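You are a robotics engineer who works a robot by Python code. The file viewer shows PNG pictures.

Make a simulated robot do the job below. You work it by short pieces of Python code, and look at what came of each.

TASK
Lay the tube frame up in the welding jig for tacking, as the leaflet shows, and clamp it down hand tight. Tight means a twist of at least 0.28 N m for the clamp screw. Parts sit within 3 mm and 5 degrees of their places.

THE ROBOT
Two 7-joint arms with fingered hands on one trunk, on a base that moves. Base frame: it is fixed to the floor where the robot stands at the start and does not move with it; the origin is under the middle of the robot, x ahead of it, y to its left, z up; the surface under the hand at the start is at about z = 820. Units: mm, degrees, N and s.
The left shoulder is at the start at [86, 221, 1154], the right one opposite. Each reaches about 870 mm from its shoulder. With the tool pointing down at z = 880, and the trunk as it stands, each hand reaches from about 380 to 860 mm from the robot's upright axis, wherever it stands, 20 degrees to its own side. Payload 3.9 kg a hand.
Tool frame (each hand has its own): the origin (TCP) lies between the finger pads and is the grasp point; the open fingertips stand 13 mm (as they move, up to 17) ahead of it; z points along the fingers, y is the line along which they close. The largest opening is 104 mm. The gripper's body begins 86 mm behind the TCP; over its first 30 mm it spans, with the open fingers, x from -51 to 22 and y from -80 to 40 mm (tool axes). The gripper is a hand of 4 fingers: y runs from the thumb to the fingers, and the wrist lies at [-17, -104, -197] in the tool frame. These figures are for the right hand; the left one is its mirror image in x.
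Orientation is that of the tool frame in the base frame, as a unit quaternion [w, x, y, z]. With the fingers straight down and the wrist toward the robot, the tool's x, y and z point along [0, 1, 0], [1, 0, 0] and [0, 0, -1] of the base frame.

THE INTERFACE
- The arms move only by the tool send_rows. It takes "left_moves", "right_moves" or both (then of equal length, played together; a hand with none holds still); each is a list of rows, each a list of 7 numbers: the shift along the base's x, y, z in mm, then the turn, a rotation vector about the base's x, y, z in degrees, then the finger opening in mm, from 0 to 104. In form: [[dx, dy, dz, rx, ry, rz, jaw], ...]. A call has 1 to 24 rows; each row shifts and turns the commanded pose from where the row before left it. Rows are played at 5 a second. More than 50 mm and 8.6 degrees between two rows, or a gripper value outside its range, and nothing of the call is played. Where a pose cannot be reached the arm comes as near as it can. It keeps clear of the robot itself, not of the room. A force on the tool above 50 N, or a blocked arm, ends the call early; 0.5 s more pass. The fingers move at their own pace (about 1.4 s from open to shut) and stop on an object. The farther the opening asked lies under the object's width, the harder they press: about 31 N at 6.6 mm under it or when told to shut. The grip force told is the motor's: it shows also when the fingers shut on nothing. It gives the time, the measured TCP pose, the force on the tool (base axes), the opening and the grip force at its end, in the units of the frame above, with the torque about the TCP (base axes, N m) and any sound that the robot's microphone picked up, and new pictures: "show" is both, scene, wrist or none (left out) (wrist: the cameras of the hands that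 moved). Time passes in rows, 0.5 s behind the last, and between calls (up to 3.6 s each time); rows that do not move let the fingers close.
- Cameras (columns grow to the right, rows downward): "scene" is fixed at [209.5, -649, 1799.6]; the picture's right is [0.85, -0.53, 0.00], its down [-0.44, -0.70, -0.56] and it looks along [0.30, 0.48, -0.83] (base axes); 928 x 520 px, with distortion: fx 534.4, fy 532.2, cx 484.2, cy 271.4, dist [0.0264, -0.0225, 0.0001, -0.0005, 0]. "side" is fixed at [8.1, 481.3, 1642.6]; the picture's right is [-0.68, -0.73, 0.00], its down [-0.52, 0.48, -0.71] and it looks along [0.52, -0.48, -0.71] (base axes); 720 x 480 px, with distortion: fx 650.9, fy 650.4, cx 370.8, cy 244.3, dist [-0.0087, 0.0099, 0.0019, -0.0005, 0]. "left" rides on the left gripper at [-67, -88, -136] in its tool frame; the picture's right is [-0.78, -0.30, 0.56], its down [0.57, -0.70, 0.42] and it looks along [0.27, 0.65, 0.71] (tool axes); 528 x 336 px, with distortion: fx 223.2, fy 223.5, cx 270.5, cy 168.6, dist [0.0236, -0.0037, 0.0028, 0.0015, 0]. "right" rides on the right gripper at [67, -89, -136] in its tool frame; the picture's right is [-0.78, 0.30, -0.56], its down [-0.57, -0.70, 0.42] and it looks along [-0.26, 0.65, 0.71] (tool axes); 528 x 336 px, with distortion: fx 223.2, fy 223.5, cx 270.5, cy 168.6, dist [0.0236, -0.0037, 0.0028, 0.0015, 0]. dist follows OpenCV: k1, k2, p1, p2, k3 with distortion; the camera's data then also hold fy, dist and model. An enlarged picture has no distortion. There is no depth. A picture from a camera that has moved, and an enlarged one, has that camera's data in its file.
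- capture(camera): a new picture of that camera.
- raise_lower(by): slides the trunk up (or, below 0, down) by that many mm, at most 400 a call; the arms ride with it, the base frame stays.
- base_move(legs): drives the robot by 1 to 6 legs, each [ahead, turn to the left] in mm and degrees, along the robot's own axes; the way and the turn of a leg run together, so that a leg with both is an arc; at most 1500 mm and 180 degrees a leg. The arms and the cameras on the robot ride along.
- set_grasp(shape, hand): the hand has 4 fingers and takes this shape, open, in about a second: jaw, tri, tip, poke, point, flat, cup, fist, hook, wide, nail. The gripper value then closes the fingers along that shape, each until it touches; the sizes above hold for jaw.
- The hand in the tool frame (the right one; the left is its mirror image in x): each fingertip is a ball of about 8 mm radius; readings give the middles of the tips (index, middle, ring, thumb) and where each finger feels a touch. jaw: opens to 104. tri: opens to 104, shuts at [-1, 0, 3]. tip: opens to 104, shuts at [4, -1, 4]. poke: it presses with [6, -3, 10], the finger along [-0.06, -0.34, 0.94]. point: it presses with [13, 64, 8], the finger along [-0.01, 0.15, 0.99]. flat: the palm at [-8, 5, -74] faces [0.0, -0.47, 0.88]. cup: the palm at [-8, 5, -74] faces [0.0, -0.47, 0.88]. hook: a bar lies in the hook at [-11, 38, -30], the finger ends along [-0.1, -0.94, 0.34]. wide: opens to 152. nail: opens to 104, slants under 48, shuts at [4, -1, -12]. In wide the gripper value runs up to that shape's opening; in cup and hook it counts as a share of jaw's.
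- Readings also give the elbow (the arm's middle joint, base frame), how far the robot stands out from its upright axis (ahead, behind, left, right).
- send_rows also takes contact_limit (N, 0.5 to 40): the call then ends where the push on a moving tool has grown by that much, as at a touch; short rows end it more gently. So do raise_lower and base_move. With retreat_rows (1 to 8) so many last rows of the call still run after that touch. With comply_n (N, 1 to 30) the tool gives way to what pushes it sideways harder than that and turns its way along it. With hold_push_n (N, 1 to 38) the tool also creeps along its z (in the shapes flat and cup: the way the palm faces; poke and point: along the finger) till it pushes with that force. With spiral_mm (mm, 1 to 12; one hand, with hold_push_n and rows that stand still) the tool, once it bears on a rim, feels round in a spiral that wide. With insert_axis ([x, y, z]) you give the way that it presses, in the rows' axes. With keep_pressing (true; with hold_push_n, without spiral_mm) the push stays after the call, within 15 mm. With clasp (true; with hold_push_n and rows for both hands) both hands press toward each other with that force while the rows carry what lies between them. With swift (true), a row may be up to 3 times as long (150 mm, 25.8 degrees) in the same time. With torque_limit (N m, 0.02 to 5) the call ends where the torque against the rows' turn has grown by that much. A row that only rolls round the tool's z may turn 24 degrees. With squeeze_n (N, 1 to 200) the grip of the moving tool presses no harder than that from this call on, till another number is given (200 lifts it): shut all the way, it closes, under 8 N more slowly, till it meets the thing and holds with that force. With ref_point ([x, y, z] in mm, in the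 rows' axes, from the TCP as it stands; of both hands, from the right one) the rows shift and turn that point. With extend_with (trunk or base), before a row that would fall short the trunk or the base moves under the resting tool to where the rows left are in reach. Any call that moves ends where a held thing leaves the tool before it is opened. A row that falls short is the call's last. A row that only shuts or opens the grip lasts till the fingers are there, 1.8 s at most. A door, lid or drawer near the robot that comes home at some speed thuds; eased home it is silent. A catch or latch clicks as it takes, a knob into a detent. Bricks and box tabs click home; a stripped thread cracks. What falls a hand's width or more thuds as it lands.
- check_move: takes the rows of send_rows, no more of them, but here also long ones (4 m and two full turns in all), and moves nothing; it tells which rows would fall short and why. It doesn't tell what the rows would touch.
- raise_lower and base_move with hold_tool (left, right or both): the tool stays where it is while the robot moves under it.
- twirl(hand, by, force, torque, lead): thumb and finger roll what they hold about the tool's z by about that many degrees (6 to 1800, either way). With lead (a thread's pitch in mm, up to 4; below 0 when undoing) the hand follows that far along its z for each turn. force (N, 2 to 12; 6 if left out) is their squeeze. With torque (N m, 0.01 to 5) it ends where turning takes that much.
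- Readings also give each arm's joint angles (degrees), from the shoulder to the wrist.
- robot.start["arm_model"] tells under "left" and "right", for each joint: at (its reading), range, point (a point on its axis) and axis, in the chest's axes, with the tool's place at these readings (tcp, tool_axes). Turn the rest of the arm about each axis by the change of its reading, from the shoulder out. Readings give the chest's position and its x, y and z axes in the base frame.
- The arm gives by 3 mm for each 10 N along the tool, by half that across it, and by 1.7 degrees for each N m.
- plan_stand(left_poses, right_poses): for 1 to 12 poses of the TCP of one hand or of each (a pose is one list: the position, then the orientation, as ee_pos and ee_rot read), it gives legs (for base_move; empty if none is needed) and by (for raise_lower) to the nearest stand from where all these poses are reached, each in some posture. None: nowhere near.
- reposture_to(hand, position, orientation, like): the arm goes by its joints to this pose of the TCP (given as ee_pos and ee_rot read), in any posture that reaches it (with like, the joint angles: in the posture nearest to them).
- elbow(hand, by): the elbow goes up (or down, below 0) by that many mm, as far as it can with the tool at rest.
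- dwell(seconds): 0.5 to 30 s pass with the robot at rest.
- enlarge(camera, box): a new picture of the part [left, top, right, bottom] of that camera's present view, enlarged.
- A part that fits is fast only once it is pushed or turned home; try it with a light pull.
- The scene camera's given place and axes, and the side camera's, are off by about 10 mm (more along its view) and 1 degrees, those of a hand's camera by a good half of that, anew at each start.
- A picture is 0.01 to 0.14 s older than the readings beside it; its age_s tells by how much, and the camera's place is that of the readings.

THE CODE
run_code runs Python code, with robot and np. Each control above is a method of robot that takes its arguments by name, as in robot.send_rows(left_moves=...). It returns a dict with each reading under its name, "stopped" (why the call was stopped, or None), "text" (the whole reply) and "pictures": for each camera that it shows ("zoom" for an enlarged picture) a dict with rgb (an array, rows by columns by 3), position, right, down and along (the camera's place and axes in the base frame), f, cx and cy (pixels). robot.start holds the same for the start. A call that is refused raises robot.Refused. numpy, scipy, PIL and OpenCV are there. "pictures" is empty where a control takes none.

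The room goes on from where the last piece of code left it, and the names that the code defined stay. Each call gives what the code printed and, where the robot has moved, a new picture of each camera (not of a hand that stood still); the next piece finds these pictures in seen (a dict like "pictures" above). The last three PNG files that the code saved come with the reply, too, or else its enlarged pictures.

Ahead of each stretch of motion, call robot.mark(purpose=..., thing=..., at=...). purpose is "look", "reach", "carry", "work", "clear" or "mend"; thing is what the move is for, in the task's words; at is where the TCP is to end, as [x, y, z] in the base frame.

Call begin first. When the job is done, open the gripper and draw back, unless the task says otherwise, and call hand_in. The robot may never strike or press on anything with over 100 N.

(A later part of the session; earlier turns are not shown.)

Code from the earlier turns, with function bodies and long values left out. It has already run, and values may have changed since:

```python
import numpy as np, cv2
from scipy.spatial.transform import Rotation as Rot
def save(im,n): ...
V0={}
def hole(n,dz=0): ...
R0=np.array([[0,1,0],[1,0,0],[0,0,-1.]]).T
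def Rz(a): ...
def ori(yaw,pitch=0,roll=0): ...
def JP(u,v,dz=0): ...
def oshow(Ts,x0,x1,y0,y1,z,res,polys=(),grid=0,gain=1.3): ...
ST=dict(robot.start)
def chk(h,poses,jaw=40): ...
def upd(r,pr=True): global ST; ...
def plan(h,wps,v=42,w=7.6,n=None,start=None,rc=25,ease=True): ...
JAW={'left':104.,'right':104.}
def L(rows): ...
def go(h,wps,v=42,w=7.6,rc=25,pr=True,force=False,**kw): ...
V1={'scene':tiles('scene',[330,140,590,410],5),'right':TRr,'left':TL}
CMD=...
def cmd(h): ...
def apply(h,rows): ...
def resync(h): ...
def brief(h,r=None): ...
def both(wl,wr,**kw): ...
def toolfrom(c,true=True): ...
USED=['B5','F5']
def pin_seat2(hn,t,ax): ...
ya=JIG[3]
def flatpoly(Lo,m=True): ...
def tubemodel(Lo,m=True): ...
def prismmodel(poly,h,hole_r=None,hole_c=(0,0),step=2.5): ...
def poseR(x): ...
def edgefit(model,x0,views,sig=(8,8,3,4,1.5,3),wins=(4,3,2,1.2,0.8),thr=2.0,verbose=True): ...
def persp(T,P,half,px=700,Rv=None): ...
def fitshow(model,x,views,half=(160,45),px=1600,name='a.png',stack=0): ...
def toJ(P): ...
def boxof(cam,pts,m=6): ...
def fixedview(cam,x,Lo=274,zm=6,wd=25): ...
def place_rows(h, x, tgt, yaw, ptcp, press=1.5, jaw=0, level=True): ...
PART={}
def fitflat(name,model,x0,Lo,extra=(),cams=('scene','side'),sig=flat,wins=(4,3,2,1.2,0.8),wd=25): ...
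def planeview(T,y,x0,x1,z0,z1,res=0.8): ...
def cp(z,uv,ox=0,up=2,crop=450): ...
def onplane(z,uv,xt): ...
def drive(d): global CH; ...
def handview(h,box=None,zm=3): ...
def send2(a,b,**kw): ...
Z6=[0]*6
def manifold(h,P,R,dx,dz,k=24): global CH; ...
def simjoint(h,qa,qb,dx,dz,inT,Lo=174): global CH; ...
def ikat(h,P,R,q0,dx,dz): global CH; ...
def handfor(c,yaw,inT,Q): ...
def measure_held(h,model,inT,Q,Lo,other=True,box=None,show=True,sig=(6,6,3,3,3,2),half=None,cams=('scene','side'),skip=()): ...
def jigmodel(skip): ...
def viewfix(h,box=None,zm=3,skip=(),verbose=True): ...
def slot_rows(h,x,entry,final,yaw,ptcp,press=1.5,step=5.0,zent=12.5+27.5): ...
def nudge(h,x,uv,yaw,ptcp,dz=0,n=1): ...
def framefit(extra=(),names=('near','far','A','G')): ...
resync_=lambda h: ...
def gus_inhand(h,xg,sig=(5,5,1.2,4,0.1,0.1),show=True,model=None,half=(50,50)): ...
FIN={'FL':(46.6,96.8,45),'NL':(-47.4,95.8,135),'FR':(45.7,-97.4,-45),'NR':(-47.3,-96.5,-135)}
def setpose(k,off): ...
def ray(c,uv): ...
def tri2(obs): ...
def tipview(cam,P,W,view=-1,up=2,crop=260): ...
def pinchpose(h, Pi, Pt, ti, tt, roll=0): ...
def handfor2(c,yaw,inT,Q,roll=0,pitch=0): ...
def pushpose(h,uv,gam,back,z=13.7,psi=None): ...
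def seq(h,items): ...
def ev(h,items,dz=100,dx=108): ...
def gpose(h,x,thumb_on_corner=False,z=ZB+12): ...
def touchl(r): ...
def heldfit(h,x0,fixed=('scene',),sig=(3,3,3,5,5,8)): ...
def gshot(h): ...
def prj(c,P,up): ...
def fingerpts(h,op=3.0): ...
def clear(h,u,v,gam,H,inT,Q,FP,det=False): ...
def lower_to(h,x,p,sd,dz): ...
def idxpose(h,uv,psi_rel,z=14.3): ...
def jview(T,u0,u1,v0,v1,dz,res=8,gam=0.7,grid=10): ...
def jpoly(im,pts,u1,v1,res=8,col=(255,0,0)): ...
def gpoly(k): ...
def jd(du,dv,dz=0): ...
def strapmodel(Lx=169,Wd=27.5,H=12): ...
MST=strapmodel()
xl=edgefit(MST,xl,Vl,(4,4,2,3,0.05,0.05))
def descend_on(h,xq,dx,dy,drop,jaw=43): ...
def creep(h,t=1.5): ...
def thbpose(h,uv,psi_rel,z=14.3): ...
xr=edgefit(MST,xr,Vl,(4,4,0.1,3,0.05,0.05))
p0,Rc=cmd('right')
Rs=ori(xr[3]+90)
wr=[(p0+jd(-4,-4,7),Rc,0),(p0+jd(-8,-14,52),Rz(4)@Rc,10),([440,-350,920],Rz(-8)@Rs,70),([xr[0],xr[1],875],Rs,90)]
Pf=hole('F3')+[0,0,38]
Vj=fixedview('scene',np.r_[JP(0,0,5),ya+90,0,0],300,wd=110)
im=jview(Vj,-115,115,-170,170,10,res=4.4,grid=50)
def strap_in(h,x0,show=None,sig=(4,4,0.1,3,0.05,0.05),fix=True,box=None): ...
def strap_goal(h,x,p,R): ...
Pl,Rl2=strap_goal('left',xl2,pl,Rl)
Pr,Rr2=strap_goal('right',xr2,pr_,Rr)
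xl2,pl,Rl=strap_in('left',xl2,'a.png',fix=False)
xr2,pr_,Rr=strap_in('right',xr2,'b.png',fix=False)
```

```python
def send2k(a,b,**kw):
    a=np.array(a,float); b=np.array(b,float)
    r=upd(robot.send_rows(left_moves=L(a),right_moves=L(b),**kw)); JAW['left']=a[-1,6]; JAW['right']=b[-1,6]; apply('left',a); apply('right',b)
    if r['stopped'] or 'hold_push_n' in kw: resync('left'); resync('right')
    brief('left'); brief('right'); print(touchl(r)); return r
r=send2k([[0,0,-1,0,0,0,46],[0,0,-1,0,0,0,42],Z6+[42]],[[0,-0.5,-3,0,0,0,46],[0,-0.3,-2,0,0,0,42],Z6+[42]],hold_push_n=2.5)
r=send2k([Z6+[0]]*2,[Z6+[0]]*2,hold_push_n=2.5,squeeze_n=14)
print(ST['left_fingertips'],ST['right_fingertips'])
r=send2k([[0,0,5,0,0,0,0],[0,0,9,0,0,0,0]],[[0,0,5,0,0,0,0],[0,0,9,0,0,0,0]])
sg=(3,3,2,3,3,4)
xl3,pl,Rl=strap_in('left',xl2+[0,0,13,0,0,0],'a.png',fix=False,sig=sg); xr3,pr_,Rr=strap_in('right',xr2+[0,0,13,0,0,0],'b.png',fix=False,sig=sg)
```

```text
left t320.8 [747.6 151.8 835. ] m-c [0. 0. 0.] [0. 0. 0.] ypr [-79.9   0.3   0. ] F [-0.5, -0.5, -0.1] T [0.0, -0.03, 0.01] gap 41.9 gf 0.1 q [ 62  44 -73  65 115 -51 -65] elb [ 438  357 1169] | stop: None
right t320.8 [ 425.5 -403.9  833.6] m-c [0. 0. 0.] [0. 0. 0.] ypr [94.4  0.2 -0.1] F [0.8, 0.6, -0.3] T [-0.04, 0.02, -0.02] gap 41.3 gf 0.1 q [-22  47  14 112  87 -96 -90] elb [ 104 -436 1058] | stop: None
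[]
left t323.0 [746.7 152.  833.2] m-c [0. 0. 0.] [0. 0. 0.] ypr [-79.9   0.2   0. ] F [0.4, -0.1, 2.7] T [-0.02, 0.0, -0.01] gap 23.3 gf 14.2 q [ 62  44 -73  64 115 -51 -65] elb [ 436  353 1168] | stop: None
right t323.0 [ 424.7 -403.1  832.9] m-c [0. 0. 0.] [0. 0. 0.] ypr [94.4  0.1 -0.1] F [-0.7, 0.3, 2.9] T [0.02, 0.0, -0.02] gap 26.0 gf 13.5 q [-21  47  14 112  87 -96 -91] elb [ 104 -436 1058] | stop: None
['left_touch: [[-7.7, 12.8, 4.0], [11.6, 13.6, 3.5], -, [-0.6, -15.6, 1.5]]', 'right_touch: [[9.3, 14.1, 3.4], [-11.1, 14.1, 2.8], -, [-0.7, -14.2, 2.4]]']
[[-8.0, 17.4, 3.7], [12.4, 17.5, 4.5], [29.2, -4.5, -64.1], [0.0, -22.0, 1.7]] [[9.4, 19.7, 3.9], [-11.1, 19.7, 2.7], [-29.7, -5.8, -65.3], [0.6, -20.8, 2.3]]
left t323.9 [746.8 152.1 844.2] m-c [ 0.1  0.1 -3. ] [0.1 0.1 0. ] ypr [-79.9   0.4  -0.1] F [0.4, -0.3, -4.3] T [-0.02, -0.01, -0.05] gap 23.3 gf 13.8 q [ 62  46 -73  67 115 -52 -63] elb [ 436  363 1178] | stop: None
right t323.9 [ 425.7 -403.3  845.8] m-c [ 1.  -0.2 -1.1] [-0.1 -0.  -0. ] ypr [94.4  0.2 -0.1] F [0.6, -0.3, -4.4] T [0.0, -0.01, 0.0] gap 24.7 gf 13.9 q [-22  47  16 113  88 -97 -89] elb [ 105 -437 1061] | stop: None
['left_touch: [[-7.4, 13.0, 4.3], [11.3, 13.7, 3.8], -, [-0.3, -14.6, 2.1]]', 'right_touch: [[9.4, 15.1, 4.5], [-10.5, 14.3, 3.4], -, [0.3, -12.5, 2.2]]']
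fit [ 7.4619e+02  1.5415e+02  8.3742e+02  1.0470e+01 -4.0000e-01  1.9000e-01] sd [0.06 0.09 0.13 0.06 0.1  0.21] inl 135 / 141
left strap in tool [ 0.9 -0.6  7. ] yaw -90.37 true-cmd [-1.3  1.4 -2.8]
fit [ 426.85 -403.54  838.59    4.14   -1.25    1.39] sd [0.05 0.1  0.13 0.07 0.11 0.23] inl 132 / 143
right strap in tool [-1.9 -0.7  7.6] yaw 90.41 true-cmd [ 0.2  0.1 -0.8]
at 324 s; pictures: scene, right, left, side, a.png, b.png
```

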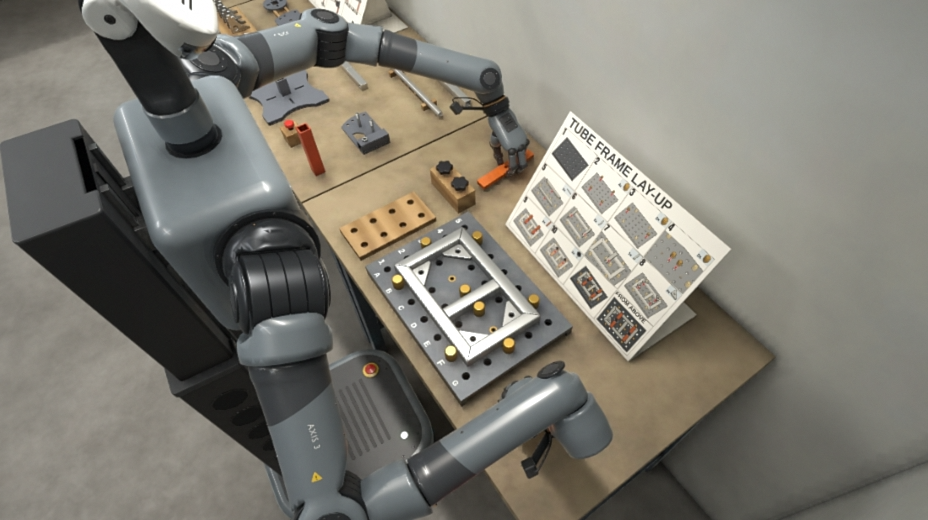

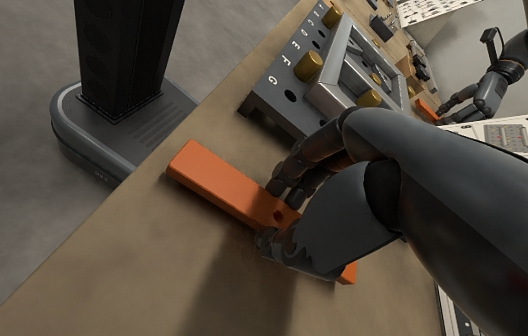

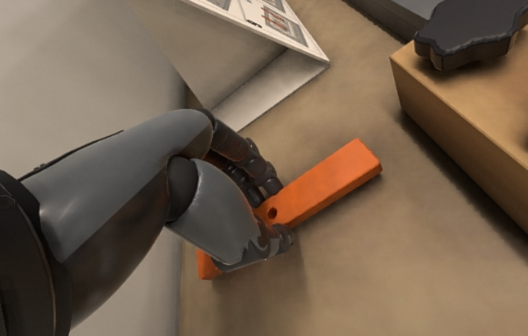

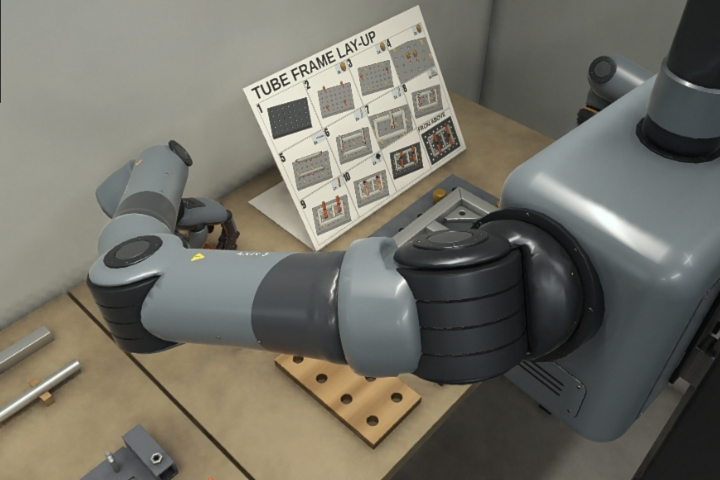

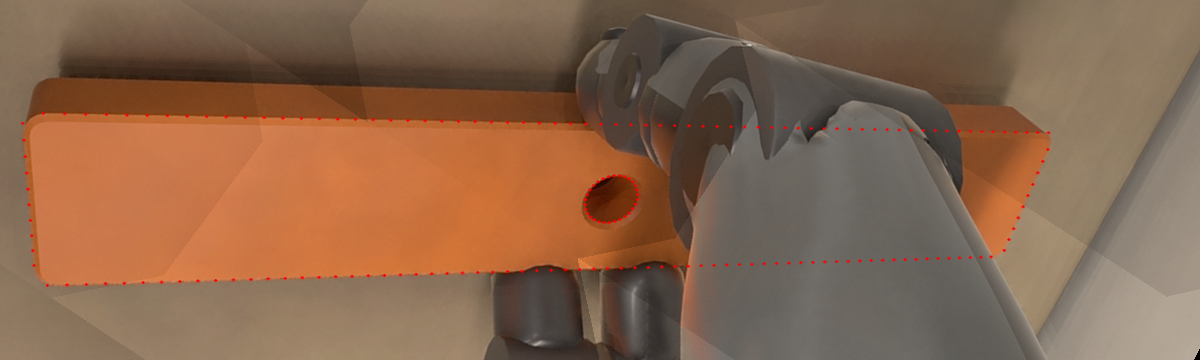

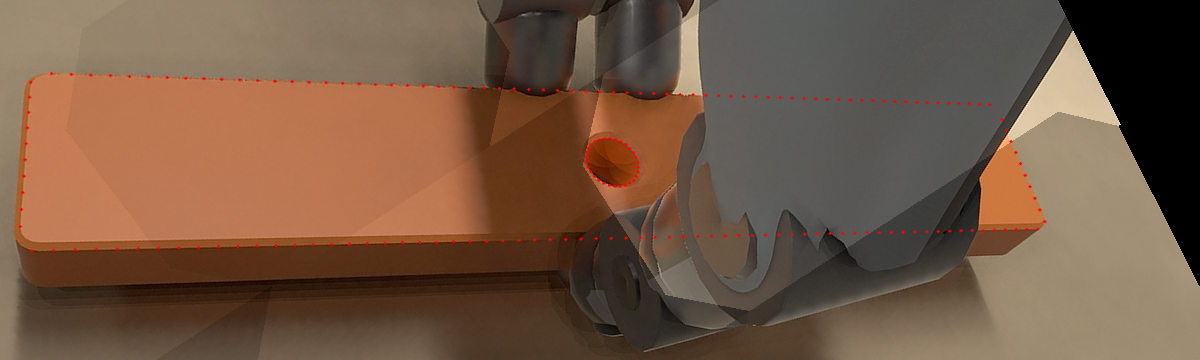

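```python
MS2=prismmodel([[85,14],[-85,14],[-85,-14],[85,-14]],10,4.5)
inS={'left':np.array([0.9,-0.6,7.0]),'right':np.array([-1.7,-0.7,7.2])}
QS={'left':Rl.T@poseR(xl3),'right':Rr.T@poseR(np.r_[xr3[:4],-0.8,0])}
PL,RL=handfor(hole('C3')+[0,0,31],ya,inS['left'],QS['left']); PR,RR=handfor(hole('F3')+[0,0,31],ya,inS['right'],QS['right'])
robot.mark(purpose='carry',thing='clamp straps onto the frame at C3 and F3',at=[float(v) for v in PL])
p0,Rc=cmd('left'); q0,Rq=cmd('right')
wl=[(p0+[-10,0,88],Rc,0),([590,115,935],RL,0),(PL+[8,22,32],RL,0),(PL+[0,0,10],RL,0)]
wr=[(q0+[3,10,72],Rq,0),(PR+[-5,-22,28],RR,0),(PR+[0,0,10],RR,0)]
n=len(plan('left',wl,v=32)); a=plan('left',wl,n=n); b=plan('right',wr,n=n); print(n)
c=robot.check_move(left_moves=L(a),right_moves=L(b))['text']; print(c[:300])
if c.startswith('every'): r=send2k(a,b)
```

```text
16
every row is in reach
left fingertips at the last pose, as now bent (base frame): [[458.0, -94.0, 896.0], [477.0, -92.0, 895.0], [495.0, -68.0, 963.0], [463.0, -54.0, 897.0]]
right fingertips at the last pose, as now bent (base frame): [[466.0, -206.0, 896.0], [486.0, -204.0, 897.0], [508.0, -227.0,
left t327.7 [463.9 -75.7 898.6] m-c [-1.7  0.2 -2.3] [-0.2  0.3 -0.1] ypr [-86.1  -0.1  -0.7] F [-0.2, -0.2, -4.5] T [-0.03, 0.01, 0.03] gap 23.3 gf 14.6 q [ 62  47 -88 128  52 -42  16] elb [ 426  370 1170] | stop: None
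right t327.7 [ 477.8 -225.3  900.3] m-c [ 1.6 -1.1 -0.8] [-0.1 -0.5  0.1] ypr [94.9  0.2  0.1] F [0.1, 0.3, -2.9] T [-0.04, 0.02, -0.01] gap 24.6 gf 13.8 q [ -7  50  -5 130  83 -88 -59] elb [ 173 -446 1056] | stop: None
['left_touch: [[-8.4, 13.2, 4.7], [10.9, 12.6, 4.3], -, [-0.6, -15.5, 1.6]]', 'right_touch: [[8.5, 14.6, 3.6], [-11.2, 12.8, 2.4], -, [0.4, -12.3, 2.6]]']
at 328 s; pictures: scene, right, left, side
```

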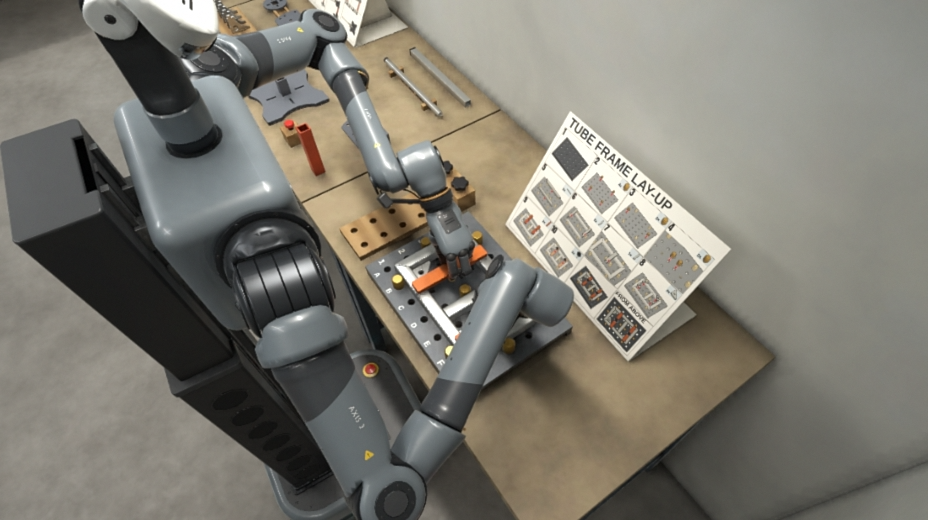

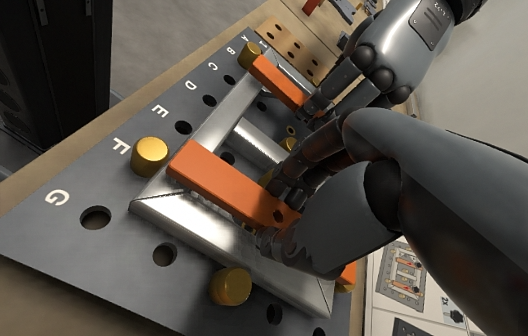

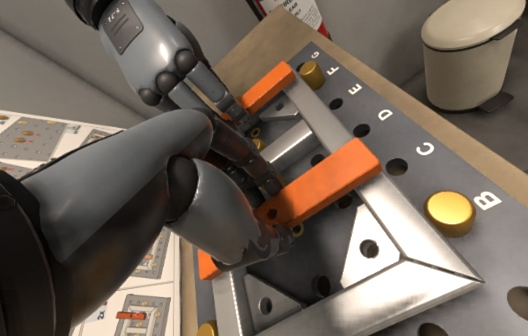

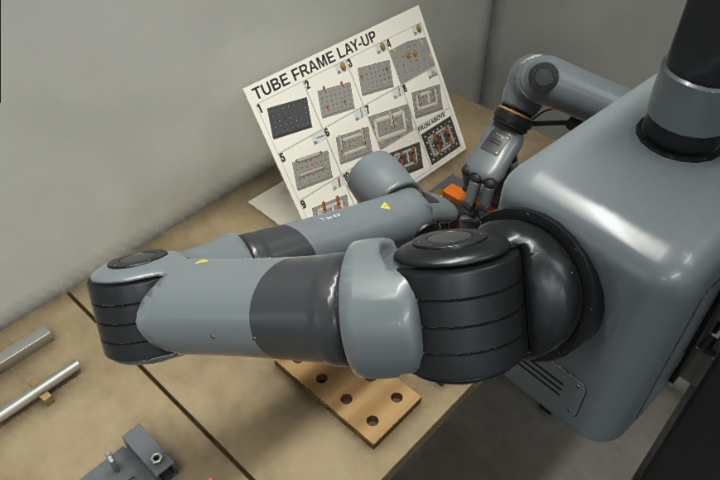

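```python
SK=USED+['B2','F2','F4','B4']
def straps_measure(xs0,sig=(3,3,2,2,2,3),show=True):
    TL,_=viewfix('left',box=[170,20,528,336],zm=4,skip=SK); TR,_=viewfix('right',box=[40,20,380,336],zm=4,skip=SK)
    out={}
    for h,T,To,cam,nm in (('left',TL,TR,'scene','a.png'),('right',TR,TL,'side','b.png')):
        p,R=toolfrom(T[0])
        x0=xs0[h] if xs0 else np.r_[p+R@inS[h],Rot.from_matrix(R@QS[h]).as_euler('ZYX',degrees=True)]
        V=[T,To,fixedview(cam,x0,175)]
        x=edgefit(MS2,x0,V,sig,wins=(3,2,1.2,.8)); x1=edgefit(MS2,x,[T],(1,1,0.05,1,.1,.1),wins=(1.2,.8),verbose=False)
        print(h,'jig',np.round(toJ(x),2),'yaw',round(x[3]-ya,2),'own cam only',np.round(toJ(x1),2),'in tool',np.round(R.T@(x[:3]-p),1),'true-cmd',np.round(p-CMD[h][0],1))
        if show: fitshow(MS2,x,V,(100,26),1200,name=nm)
        out[h]=(x,p,R)
    return out
M=straps_measure(None)
```

```text
view left 11 holes; corr [ 0.6 -0.8  1.2]
view right 8 holes; corr [ 0.3  0.6 -2.1]
fit [ 4.6430e+02 -7.5280e+01  8.9168e+02  4.3400e+00  1.3000e+00  3.7000e-01] sd [0.03 0.02 0.02 0.02 0.03 0.1 ] inl 345 / 386
left jig [-2.11 50.11 38.83] yaw -0.04 own cam only [-2.08 50.15 38.85] in tool [ 1.4 -0.4  7. ] true-cmd [-2.6  0.2 -2.2]
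fit [ 4.7935e+02 -2.2557e+02  8.9323e+02  4.7500e+00 -4.2000e-01 -1.0500e+00] sd [0.03 0.02 0.02 0.03 0.03 0.1 ] inl 301 / 368
right jig [   1.42 -100.89   40.38] yaw 0.36 own cam only [   1.39 -100.88   40.39] in tool [-1.8 -1.   6.5] true-cmd [ 1.3 -0.4 -1.3]
at 328 s; pictures: a.png, b.png
```

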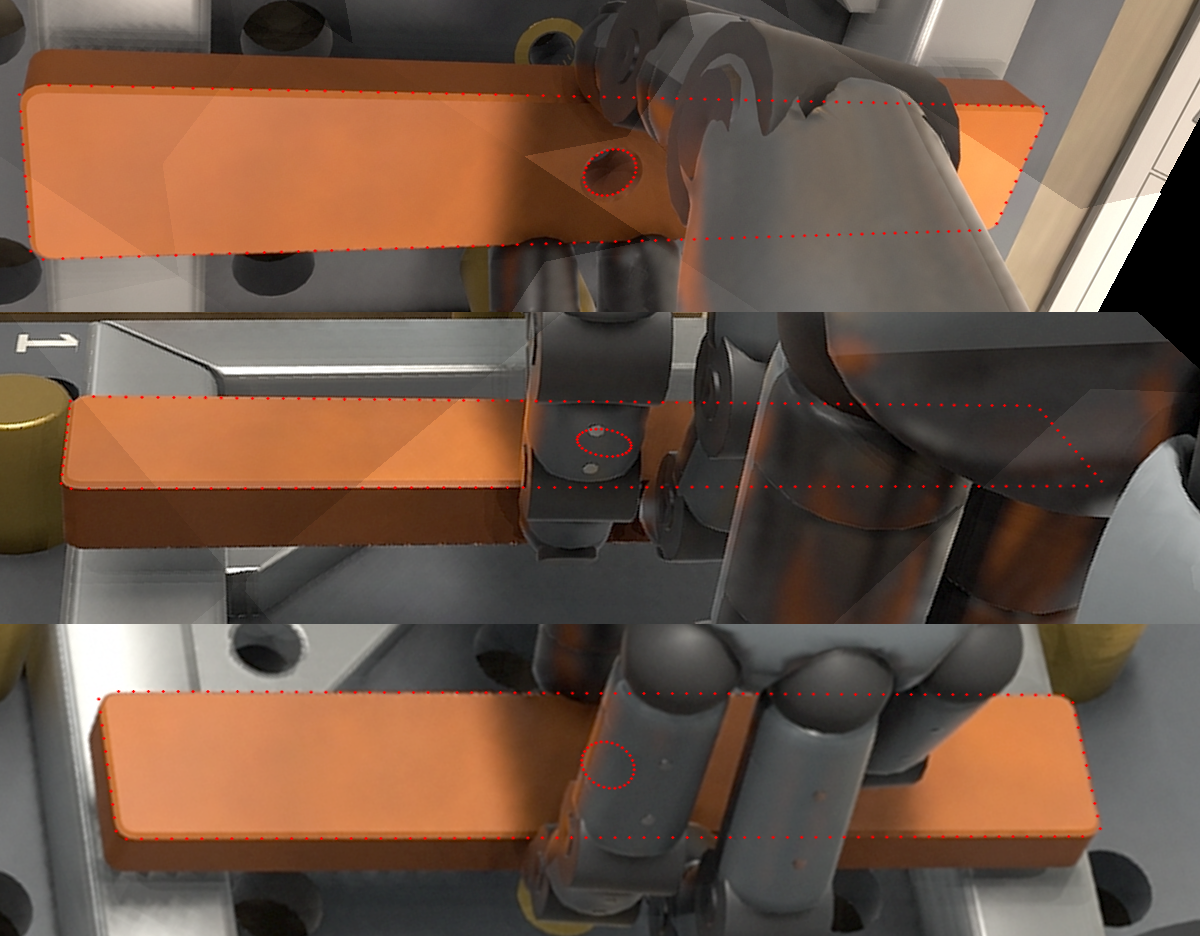

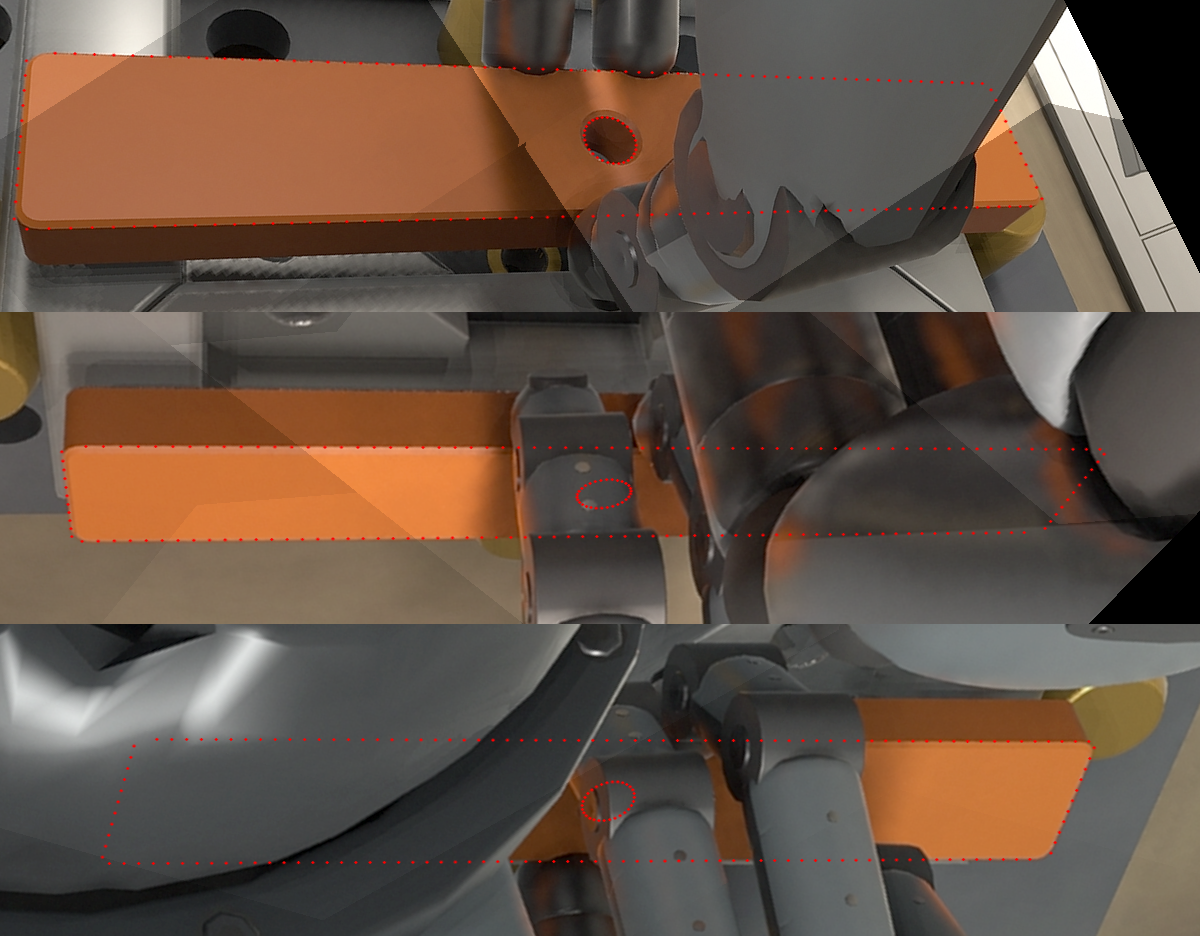

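```python
def strap_fix(h,x,p,z,n=2,rot=True):
    tgt=hole('C3' if h=='left' else 'F3')+[0,0,z]; Q=Rz(ya)@poseR(x).T if rot else np.eye(3)
    d=tgt+Q@(p-x[:3])-p; w=Rot.from_matrix(Q).as_rotvec(degrees=True)
    return [[*(d/n),*(w/n),0]]*n
r=send2k(strap_fix('left',*M['left'][:2],33),strap_fix('right',*M['right'][:2],33))
M=straps_measure({h:np.r_[hole('C3' if h=='left' else 'F3')+[0,0,33],ya,0,0] for h in M},show=False); save(np.zeros((8,8,3),np.uint8),'a.png')
```

```text
left t328.6 [466.9 -75.7 893.6] m-c [-0.7  0.1 -1.4] [-0.4  0.1 -0. ] ypr [-86.   -0.6   0.8] F [-0.2, 0.7, -4.6] T [0.01, -0.02, -0.03] gap 23.3 gf 14.0 q [ 60  47 -89 128  48 -41  16] elb [ 424  372 1164] | stop: None
right t328.6 [ 475.9 -225.6  891.5] m-c [ 1.1 -2.1 -2.2] [-0.1 -0.1  0.3] ypr [94.7 -0.8  0.9] F [0.9, -0.1, -3.6] T [0.01, 0.0, 0.03] gap 24.6 gf 14.4 q [ -8  49  -5 129  84 -87 -60] elb [ 170 -442 1052] | stop: None
['left_touch: [[-7.9, 14.1, 4.3], [11.5, 12.6, 3.9], -, [0.2, -15.1, 1.9]]', 'right_touch: [[8.6, 15.0, 4.6], [-11.3, 14.3, 2.9], -, [0.0, -13.5, 2.5]]']
view left 10 holes; corr [ 0.2 -0.2  0.5]
view right 8 holes; corr [ 0.3  0.2 -1.2]
fit [ 4.6739e+02 -7.4920e+01  8.8604e+02  4.3400e+00 -1.9000e-01  2.1000e-01] sd [0.03 0.02 0.02 0.02 0.03 0.09] inl 346 / 380
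left jig [ 1.   50.24 33.19] yaw -0.04 own cam only [ 1.03 50.26 33.22] in tool [ 1.4 -0.4  6.9] true-cmd [-1.7  0.5 -2. ]
fit [ 4.7816e+02 -2.2463e+02  8.8501e+02  4.4000e+00  1.3000e-01 -1.6000e-01] sd [0.04 0.03 0.02 0.03 0.03 0.1 ] inl 282 / 327
right jig [  0.3  -99.87  32.16] yaw 0.02 own cam only [  0.3  -99.85  32.14] in tool [-1.7 -1.2  6.3] true-cmd [ 1.7 -0.2 -2.4]
at 329 s; pictures: scene, right, left, side, a.png
```

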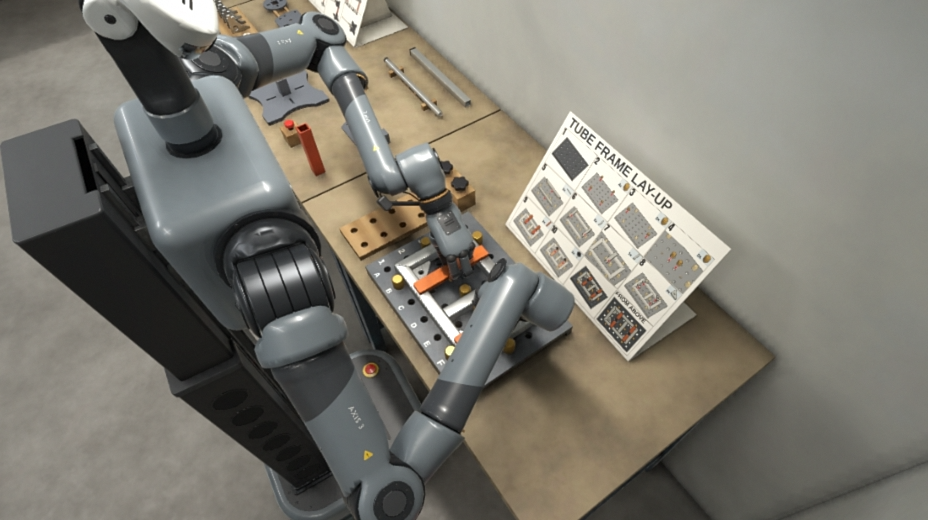

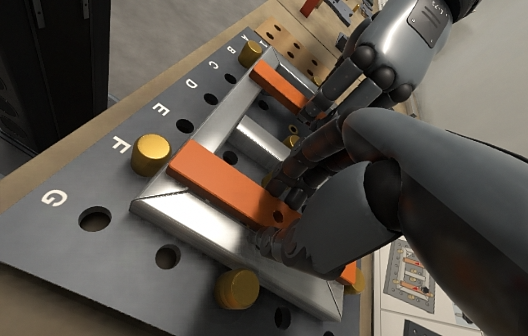

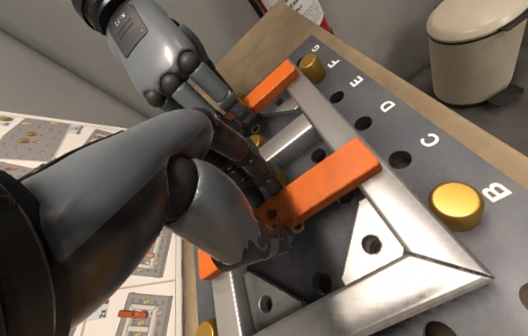

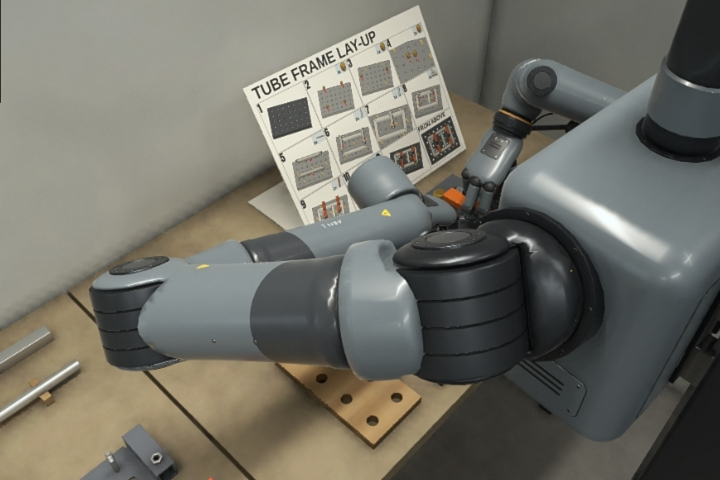

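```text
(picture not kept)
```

```python
r=send2k([jd(-0.8,-0.2,-0.8)+[0,0,0,0],jd(0,0,-1.2)+[0,0,0,0],jd(0,0,-1.2)+[0,0,0,0]],[jd(-0.25,-0.1,-0.3)+[0,0,0,0],jd(0,0,-1.0)+[0,0,0,0],jd(0,0,-1.0)+[0,0,0,0]])
M=straps_measure({h:np.r_[hole('C3' if h=='left' else 'F3')+[0,0,31],ya,0,0] for h in M},show=False); save(np.zeros((8,8,3),np.uint8),'a.png')
```

```text
left t329.5 [466.7 -76.6 891. ] m-c [-0.1 -0.5 -0.8] [-0.5  0.1 -0. ] ypr [-86.   -0.7   0.8] F [-0.7, 0.8, -0.5] T [0.03, 0.02, 0.0] gap 23.3 gf 13.8 q [ 60  47 -89 128  48 -41  16] elb [ 426  371 1161] | stop: None
right t329.5 [ 475.5 -224.3  890.6] m-c [ 1.  -0.6 -0.8] [-0.3 -0.3  0.3] ypr [94.7 -0.6  0.8] F [-0.4, 0.0, -3.0] T [-0.03, -0.01, 0.03] gap 24.4 gf 13.9 q [ -8  49  -6 129  83 -87 -60] elb [ 172 -444 1052] | stop: None
['left_touch: [[-8.0, 13.7, 4.2], [11.2, 13.7, 4.0], -, [-0.5, -14.9, 2.6]]', 'right_touch: [[9.4, 13.3, 4.1], [-11.1, 13.8, 3.0], -, [0.8, -13.8, 2.8]]']
view left 10 holes; corr [ 0.5 -0.5  0.2]
view right 8 holes; corr [ 0.6  1.  -0.7]
fit [ 4.6719e+02 -7.4860e+01  8.8410e+02  4.3500e+00  5.0000e-02  4.2000e-01] sd [0.03 0.02 0.02 0.02 0.03 0.09] inl 342 / 384
left jig [ 0.81 50.3  31.25] yaw -0.03 own cam only [ 0.88 50.31 31.27] in tool [ 1.3 -0.5  6.5] true-cmd [-1.   0.7 -1.2]
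fit [ 4.7765e+02 -2.2466e+02  8.8419e+02  3.1600e+00  5.0000e-02 -4.6000e-01] sd [0.03 0.02 0.02 0.03 0.02 0.09] inl 282 / 336
right jig [ -0.21 -99.85  31.34] yaw -1.22 own cam only [ -0.24 -99.85  31.36] in tool [-1.4 -1.5  6.4] true-cmd [ 1.7  0.3 -0.8]
at 329 s; pictures: scene, side, a.png
```

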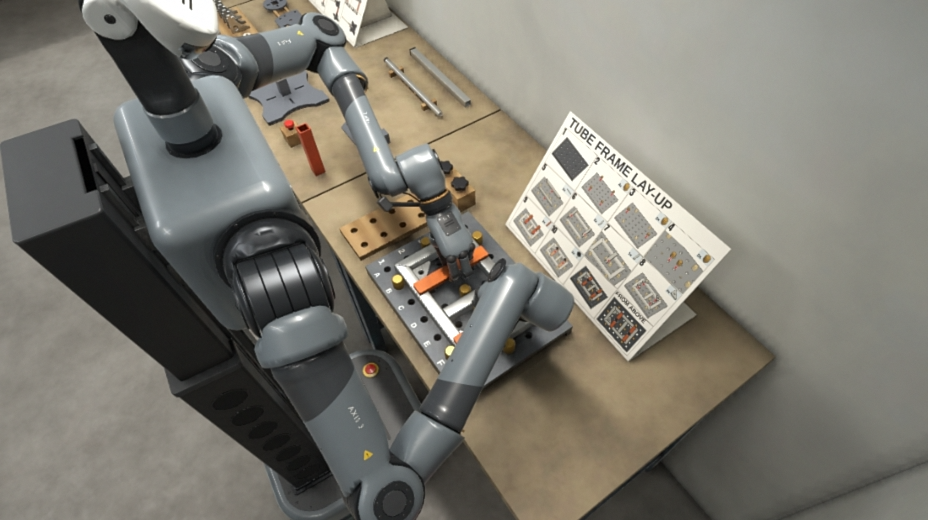

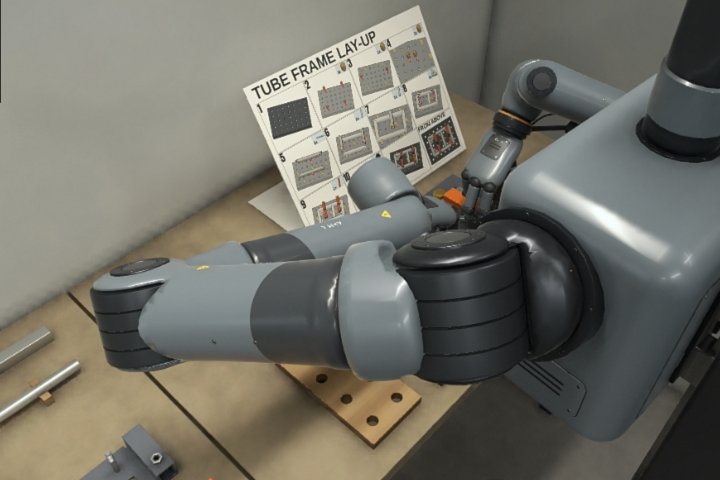

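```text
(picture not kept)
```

```python
r=send2k([jd(-0.9,-0.3,0.2)+[0,0,0,0]],[jd(0.1,-0.1,0)+[0,0,1.4,0]])
M=straps_measure({h:M[h][0] for h in M},show=False); save(np.zeros((8,8,3),np.uint8),'a.png')
e=[np.linalg.norm(M[h][0][:2]-hole(k)[:2]) for h,k in (('left','C3'),('right','F3'))]; print(e)
```

```text
left t330.0 [466.3 -76.2 891.3] m-c [ 0.4  0.2 -0.7] [-0.4  0.1 -0. ] ypr [-86.   -0.6   0.8] F [0.5, -0.6, -1.5] T [0.01, 0.01, 0.02] gap 23.1 gf 13.8 q [ 60  47 -89 128  48 -41  16] elb [ 426  371 1161] | stop: None
right t330.0 [ 476.1 -224.9  893. ] m-c [ 1.5 -1.1  1.6] [-0.1 -0.3  0. ] ypr [95.8 -0.8  0.8] F [-0.1, 0.2, -1.3] T [-0.06, 0.0, -0.05] gap 24.2 gf 14.5 q [ -7  49  -6 129  84 -88 -61] elb [ 172 -442 1054] | stop: None
['left_touch: [[-8.2, 12.7, 3.4], [10.9, 12.9, 3.8], -, [1.3, -15.6, 2.2]]', 'right_touch: [[9.6, 15.7, 4.7], [-11.6, 14.3, 2.8], -, [0.9, -13.7, 3.4]]']
view left 10 holes; corr [ 0.6 -0.5  0.2]
view right 10 holes; corr [-0.2  1.3 -0.6]
fit [ 4.6690e+02 -7.4600e+01  8.8407e+02  4.3400e+00  9.0000e-02  5.5000e-01] sd [0.03 0.02 0.02 0.02 0.03 0.1 ] inl 342 / 385
left jig [ 0.53 50.59 31.22] yaw -0.04 own cam only [ 0.58 50.6  31.24] in tool [ 1.5 -0.4  6.8] true-cmd [-0.6  1.4 -1.1]
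fit [ 4.7759e+02 -2.2537e+02  8.8430e+02  3.5800e+00  1.9000e-01 -1.7000e+00] sd [0.04 0.03 0.02 0.04 0.03 0.11] inl 248 / 336
right jig [  -0.33 -100.56   31.45] yaw -0.8 own cam only [  -0.42 -100.71   31.45] in tool [-1.2 -1.6  6.1] true-cmd [ 1.7 -0.2 -1. ]
[np.float64(0.7922893924112934), np.float64(0.6436300809798101)]
at 330 s; pictures: scene, side, a.png
```

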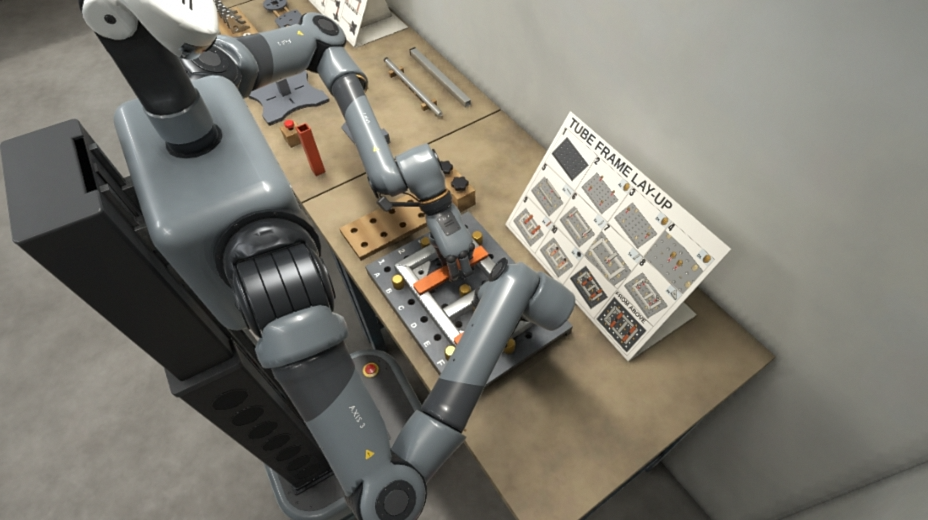

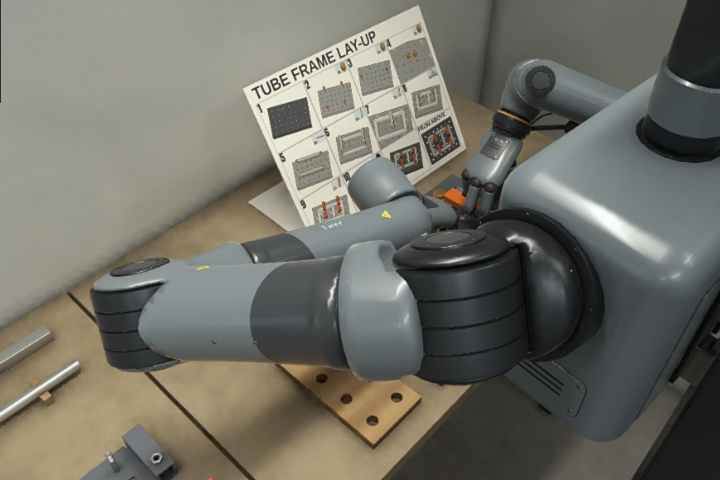

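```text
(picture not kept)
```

```python
print(V0.keys(),V1.keys())
Vk=fixedview('scene',np.r_[597,160,885,90,0,0],130,wd=35)
ims=oshow([Vk]+[V1[k] for k in V1 if k in('scene','side')],560,635,95,230,889.5,7.0,grid=10,gain=2.2)
save(np.vstack(ims),'a.png')
```

```text
dict_keys(['scene', 'side', 'right', 'left']) dict_keys(['scene', 'right', 'left', 'side'])
at 330 s; pictures: a.png
```

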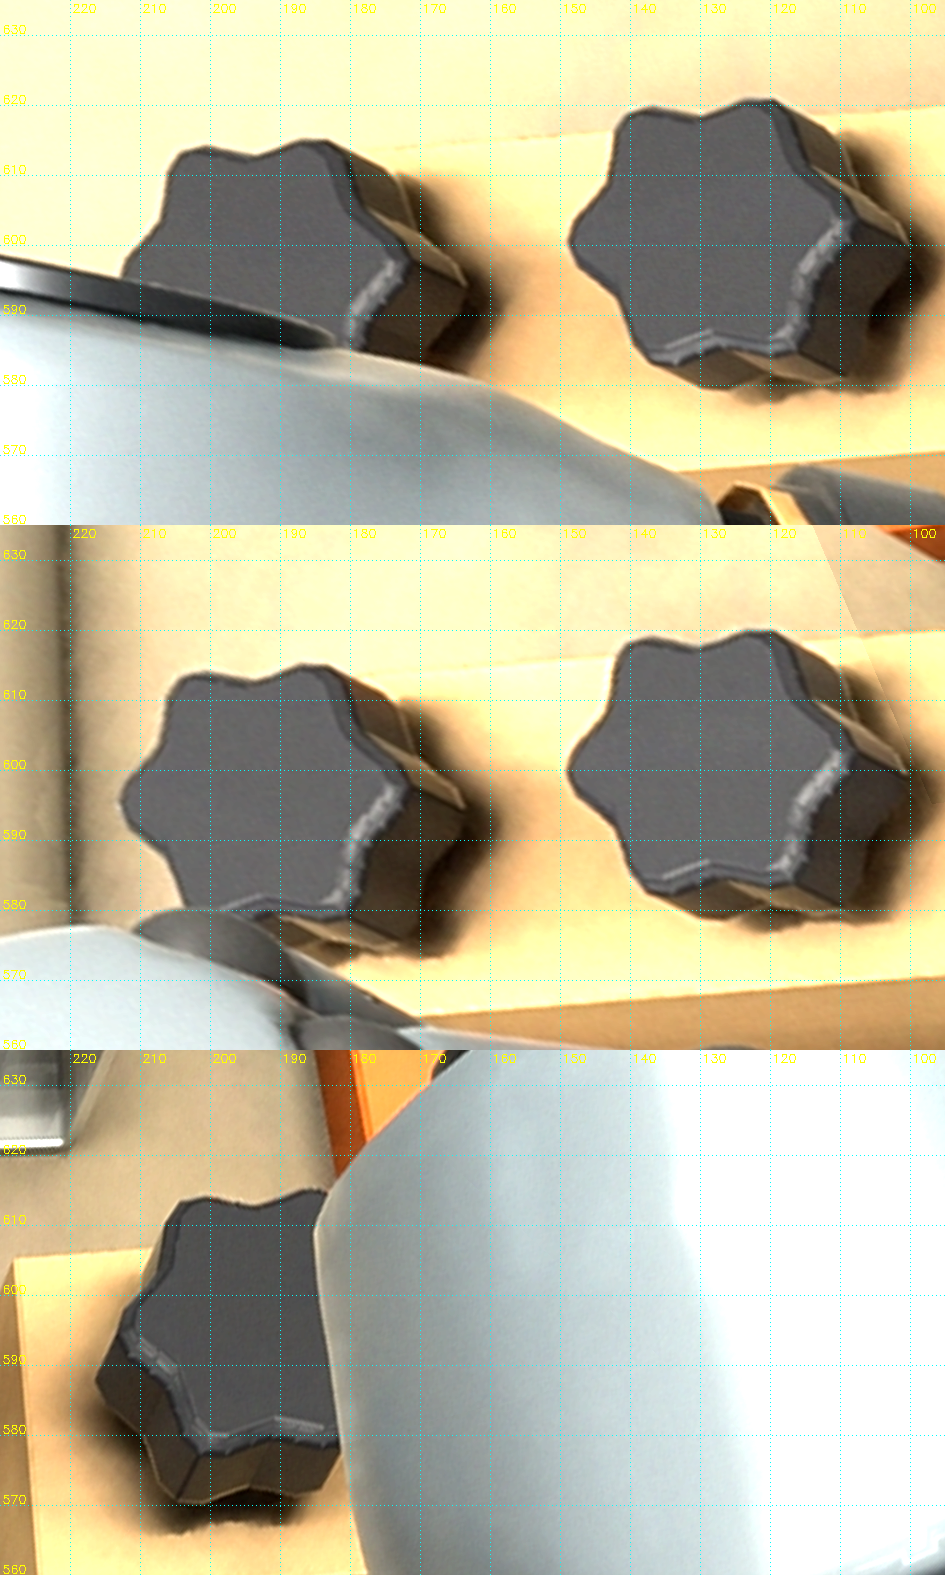

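```python
def knobmodel(r0=18.5,a=1.8,h=0):
    th=np.radians(np.arange(0,360,5)); r=r0+a*np.cos(6*th); P=np.c_[r*np.cos(th),r*np.sin(th),np.full(len(th),h)]
    Tn=np.roll(P,-1,0)-np.roll(P,1,0); Tn/=np.linalg.norm(Tn,axis=1)[:,None]
    return lambda cam:(P,Tn)
MK=knobmodel()
k2=np.r_[601.7,129,888.8,94,0,0]; k1=np.r_[596.5,192.7,888.8,94,0,0]
def knobpose(k,pdir=-116,z=-2.0):
    R=ori(pdir+11); return k[:3]+[0,0,z]-R@[-4.4,-1.0,0],R
Pk,Rk=knobpose(k2)
robot.mark(purpose='clear',thing='clamp straps',at=[float(v) for v in CMD['left'][0]+[0,0,30]])
r=send2k([Z6+[36]],[Z6+[36]])
robot.mark(purpose='reach',thing='first clamp screw',at=[float(v) for v in Pk])
p0,Rc=cmd('left'); q0,Rq=cmd('right')
wl=[(p0+[0,0,30],Rc,38),(p0+[15,25,48],Rc,50),(Pk+[-10,-15,50],Rk,90),(Pk+[0,0,42],Rk,100)]
wr=[(q0+[0,0,30],Rq,38),(q0+[0,-25,50],Rq,45),([500,-400,945],ori(94),50)]
r=both(wl,wr)
r=upd(robot.set_grasp(shape='tip',hand='left')); JAW['left']=104.
TL,_=viewfix('left',box=[150,0,528,336],zm=4,skip=SK); p,R=toolfrom(TL[0]); print(p-CMD['left'][0])
Vk=fixedview('scene',k2,60,wd=35)
k2=edgefit(MK,k2,[TL,Vk],(3,3,2,4,1,1),wins=(3,2,1.2,.8)); fitshow(MK,k2,[TL,Vk],(40,40),600,stack=1)
Vj=fixedview('scene',np.r_[JP(0,0,25),ya+90,0,0],300,wd=110)
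for k in ('C3','F3'):
    x=edgefit(MS2,np.r_[hole(k)+[0,0,31],ya,0,0],[Vj],(2,2,0.05,2,.05,.05),wins=(2,1.2,.8),verbose=False); PART[k]=x; print(k,np.round(toJ(x),2),round(x[3]-ya,2))
save(jview(Vj,-115,115,-170,170,37,res=4,grid=50),'b.png')
```

```text
left t331.5 [464.1 -74.9 889.7] m-c [-1.8  1.5 -2.3] [-0.4  0.1 -0. ] ypr [-86.   -0.6   0.8] F [-0.6, -0.1, 0.1] T [0.04, 0.01, -0.03] gap 37.0 gf 0.0 q [ 60  47 -89 128  48 -41  16] elb [ 421  375 1163] | stop: None
right t331.5 [ 475.  -224.   890.1] m-c [ 0.4 -0.2 -1.3] [-0.2 -0.3  0.1] ypr [96.  -0.7  0.8] F [-1.0, 0.1, 0.9] T [-0.01, -0.01, 0.01] gap 35.6 gf 0.0 q [ -7  49  -6 129  84 -88 -61] elb [ 173 -439 1050] | stop: None
['right_touch: [-, -, -, [5.9, -30.8, 13.0]]']
left t333.8 [604.3 127.4 926.7] m-c [-1.4  0.5 -2.1] [-0.5  0.3 -0.1] ypr [-105.1   -0.6   -0.2] F [-0.8, -0.7, 0.2] T [-0.02, -0.01, 0.0] gap 99.9 gf 0.1 q [ 66  66 -76 105 120 -56 -67] elb [ 390  434 1240] | stop: None
right t333.8 [ 501.2 -401.7  943. ] m-c [ 1.2 -1.7 -2. ] [ 0.  -0.2 -0.1] ypr [93.9  0.  -0.2] F [0.5, -0.4, 0.9] T [0.01, 0.0, -0.01] gap 48.7 gf 0.1 q [ -8  60  14 109 100 -98 -78] elb [ 174 -480 1110] | stop: None
view left 6 holes; corr [1.  0.4 1. ] rms 0.03
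[-1.46440319  0.7387525  -2.00222845]
fit [602.2  128.44 889.34  95.04  -0.     1.56] sd [0.04 0.04 0.06 0.23 0.21 0.22] inl 123 / 143
C3 [ 0.28 50.87 31.  ] -0.2
F3 [  -0.4  -100.44   31.  ] -0.63
at 335 s; pictures: scene, right, left, side, a.png, b.png
```

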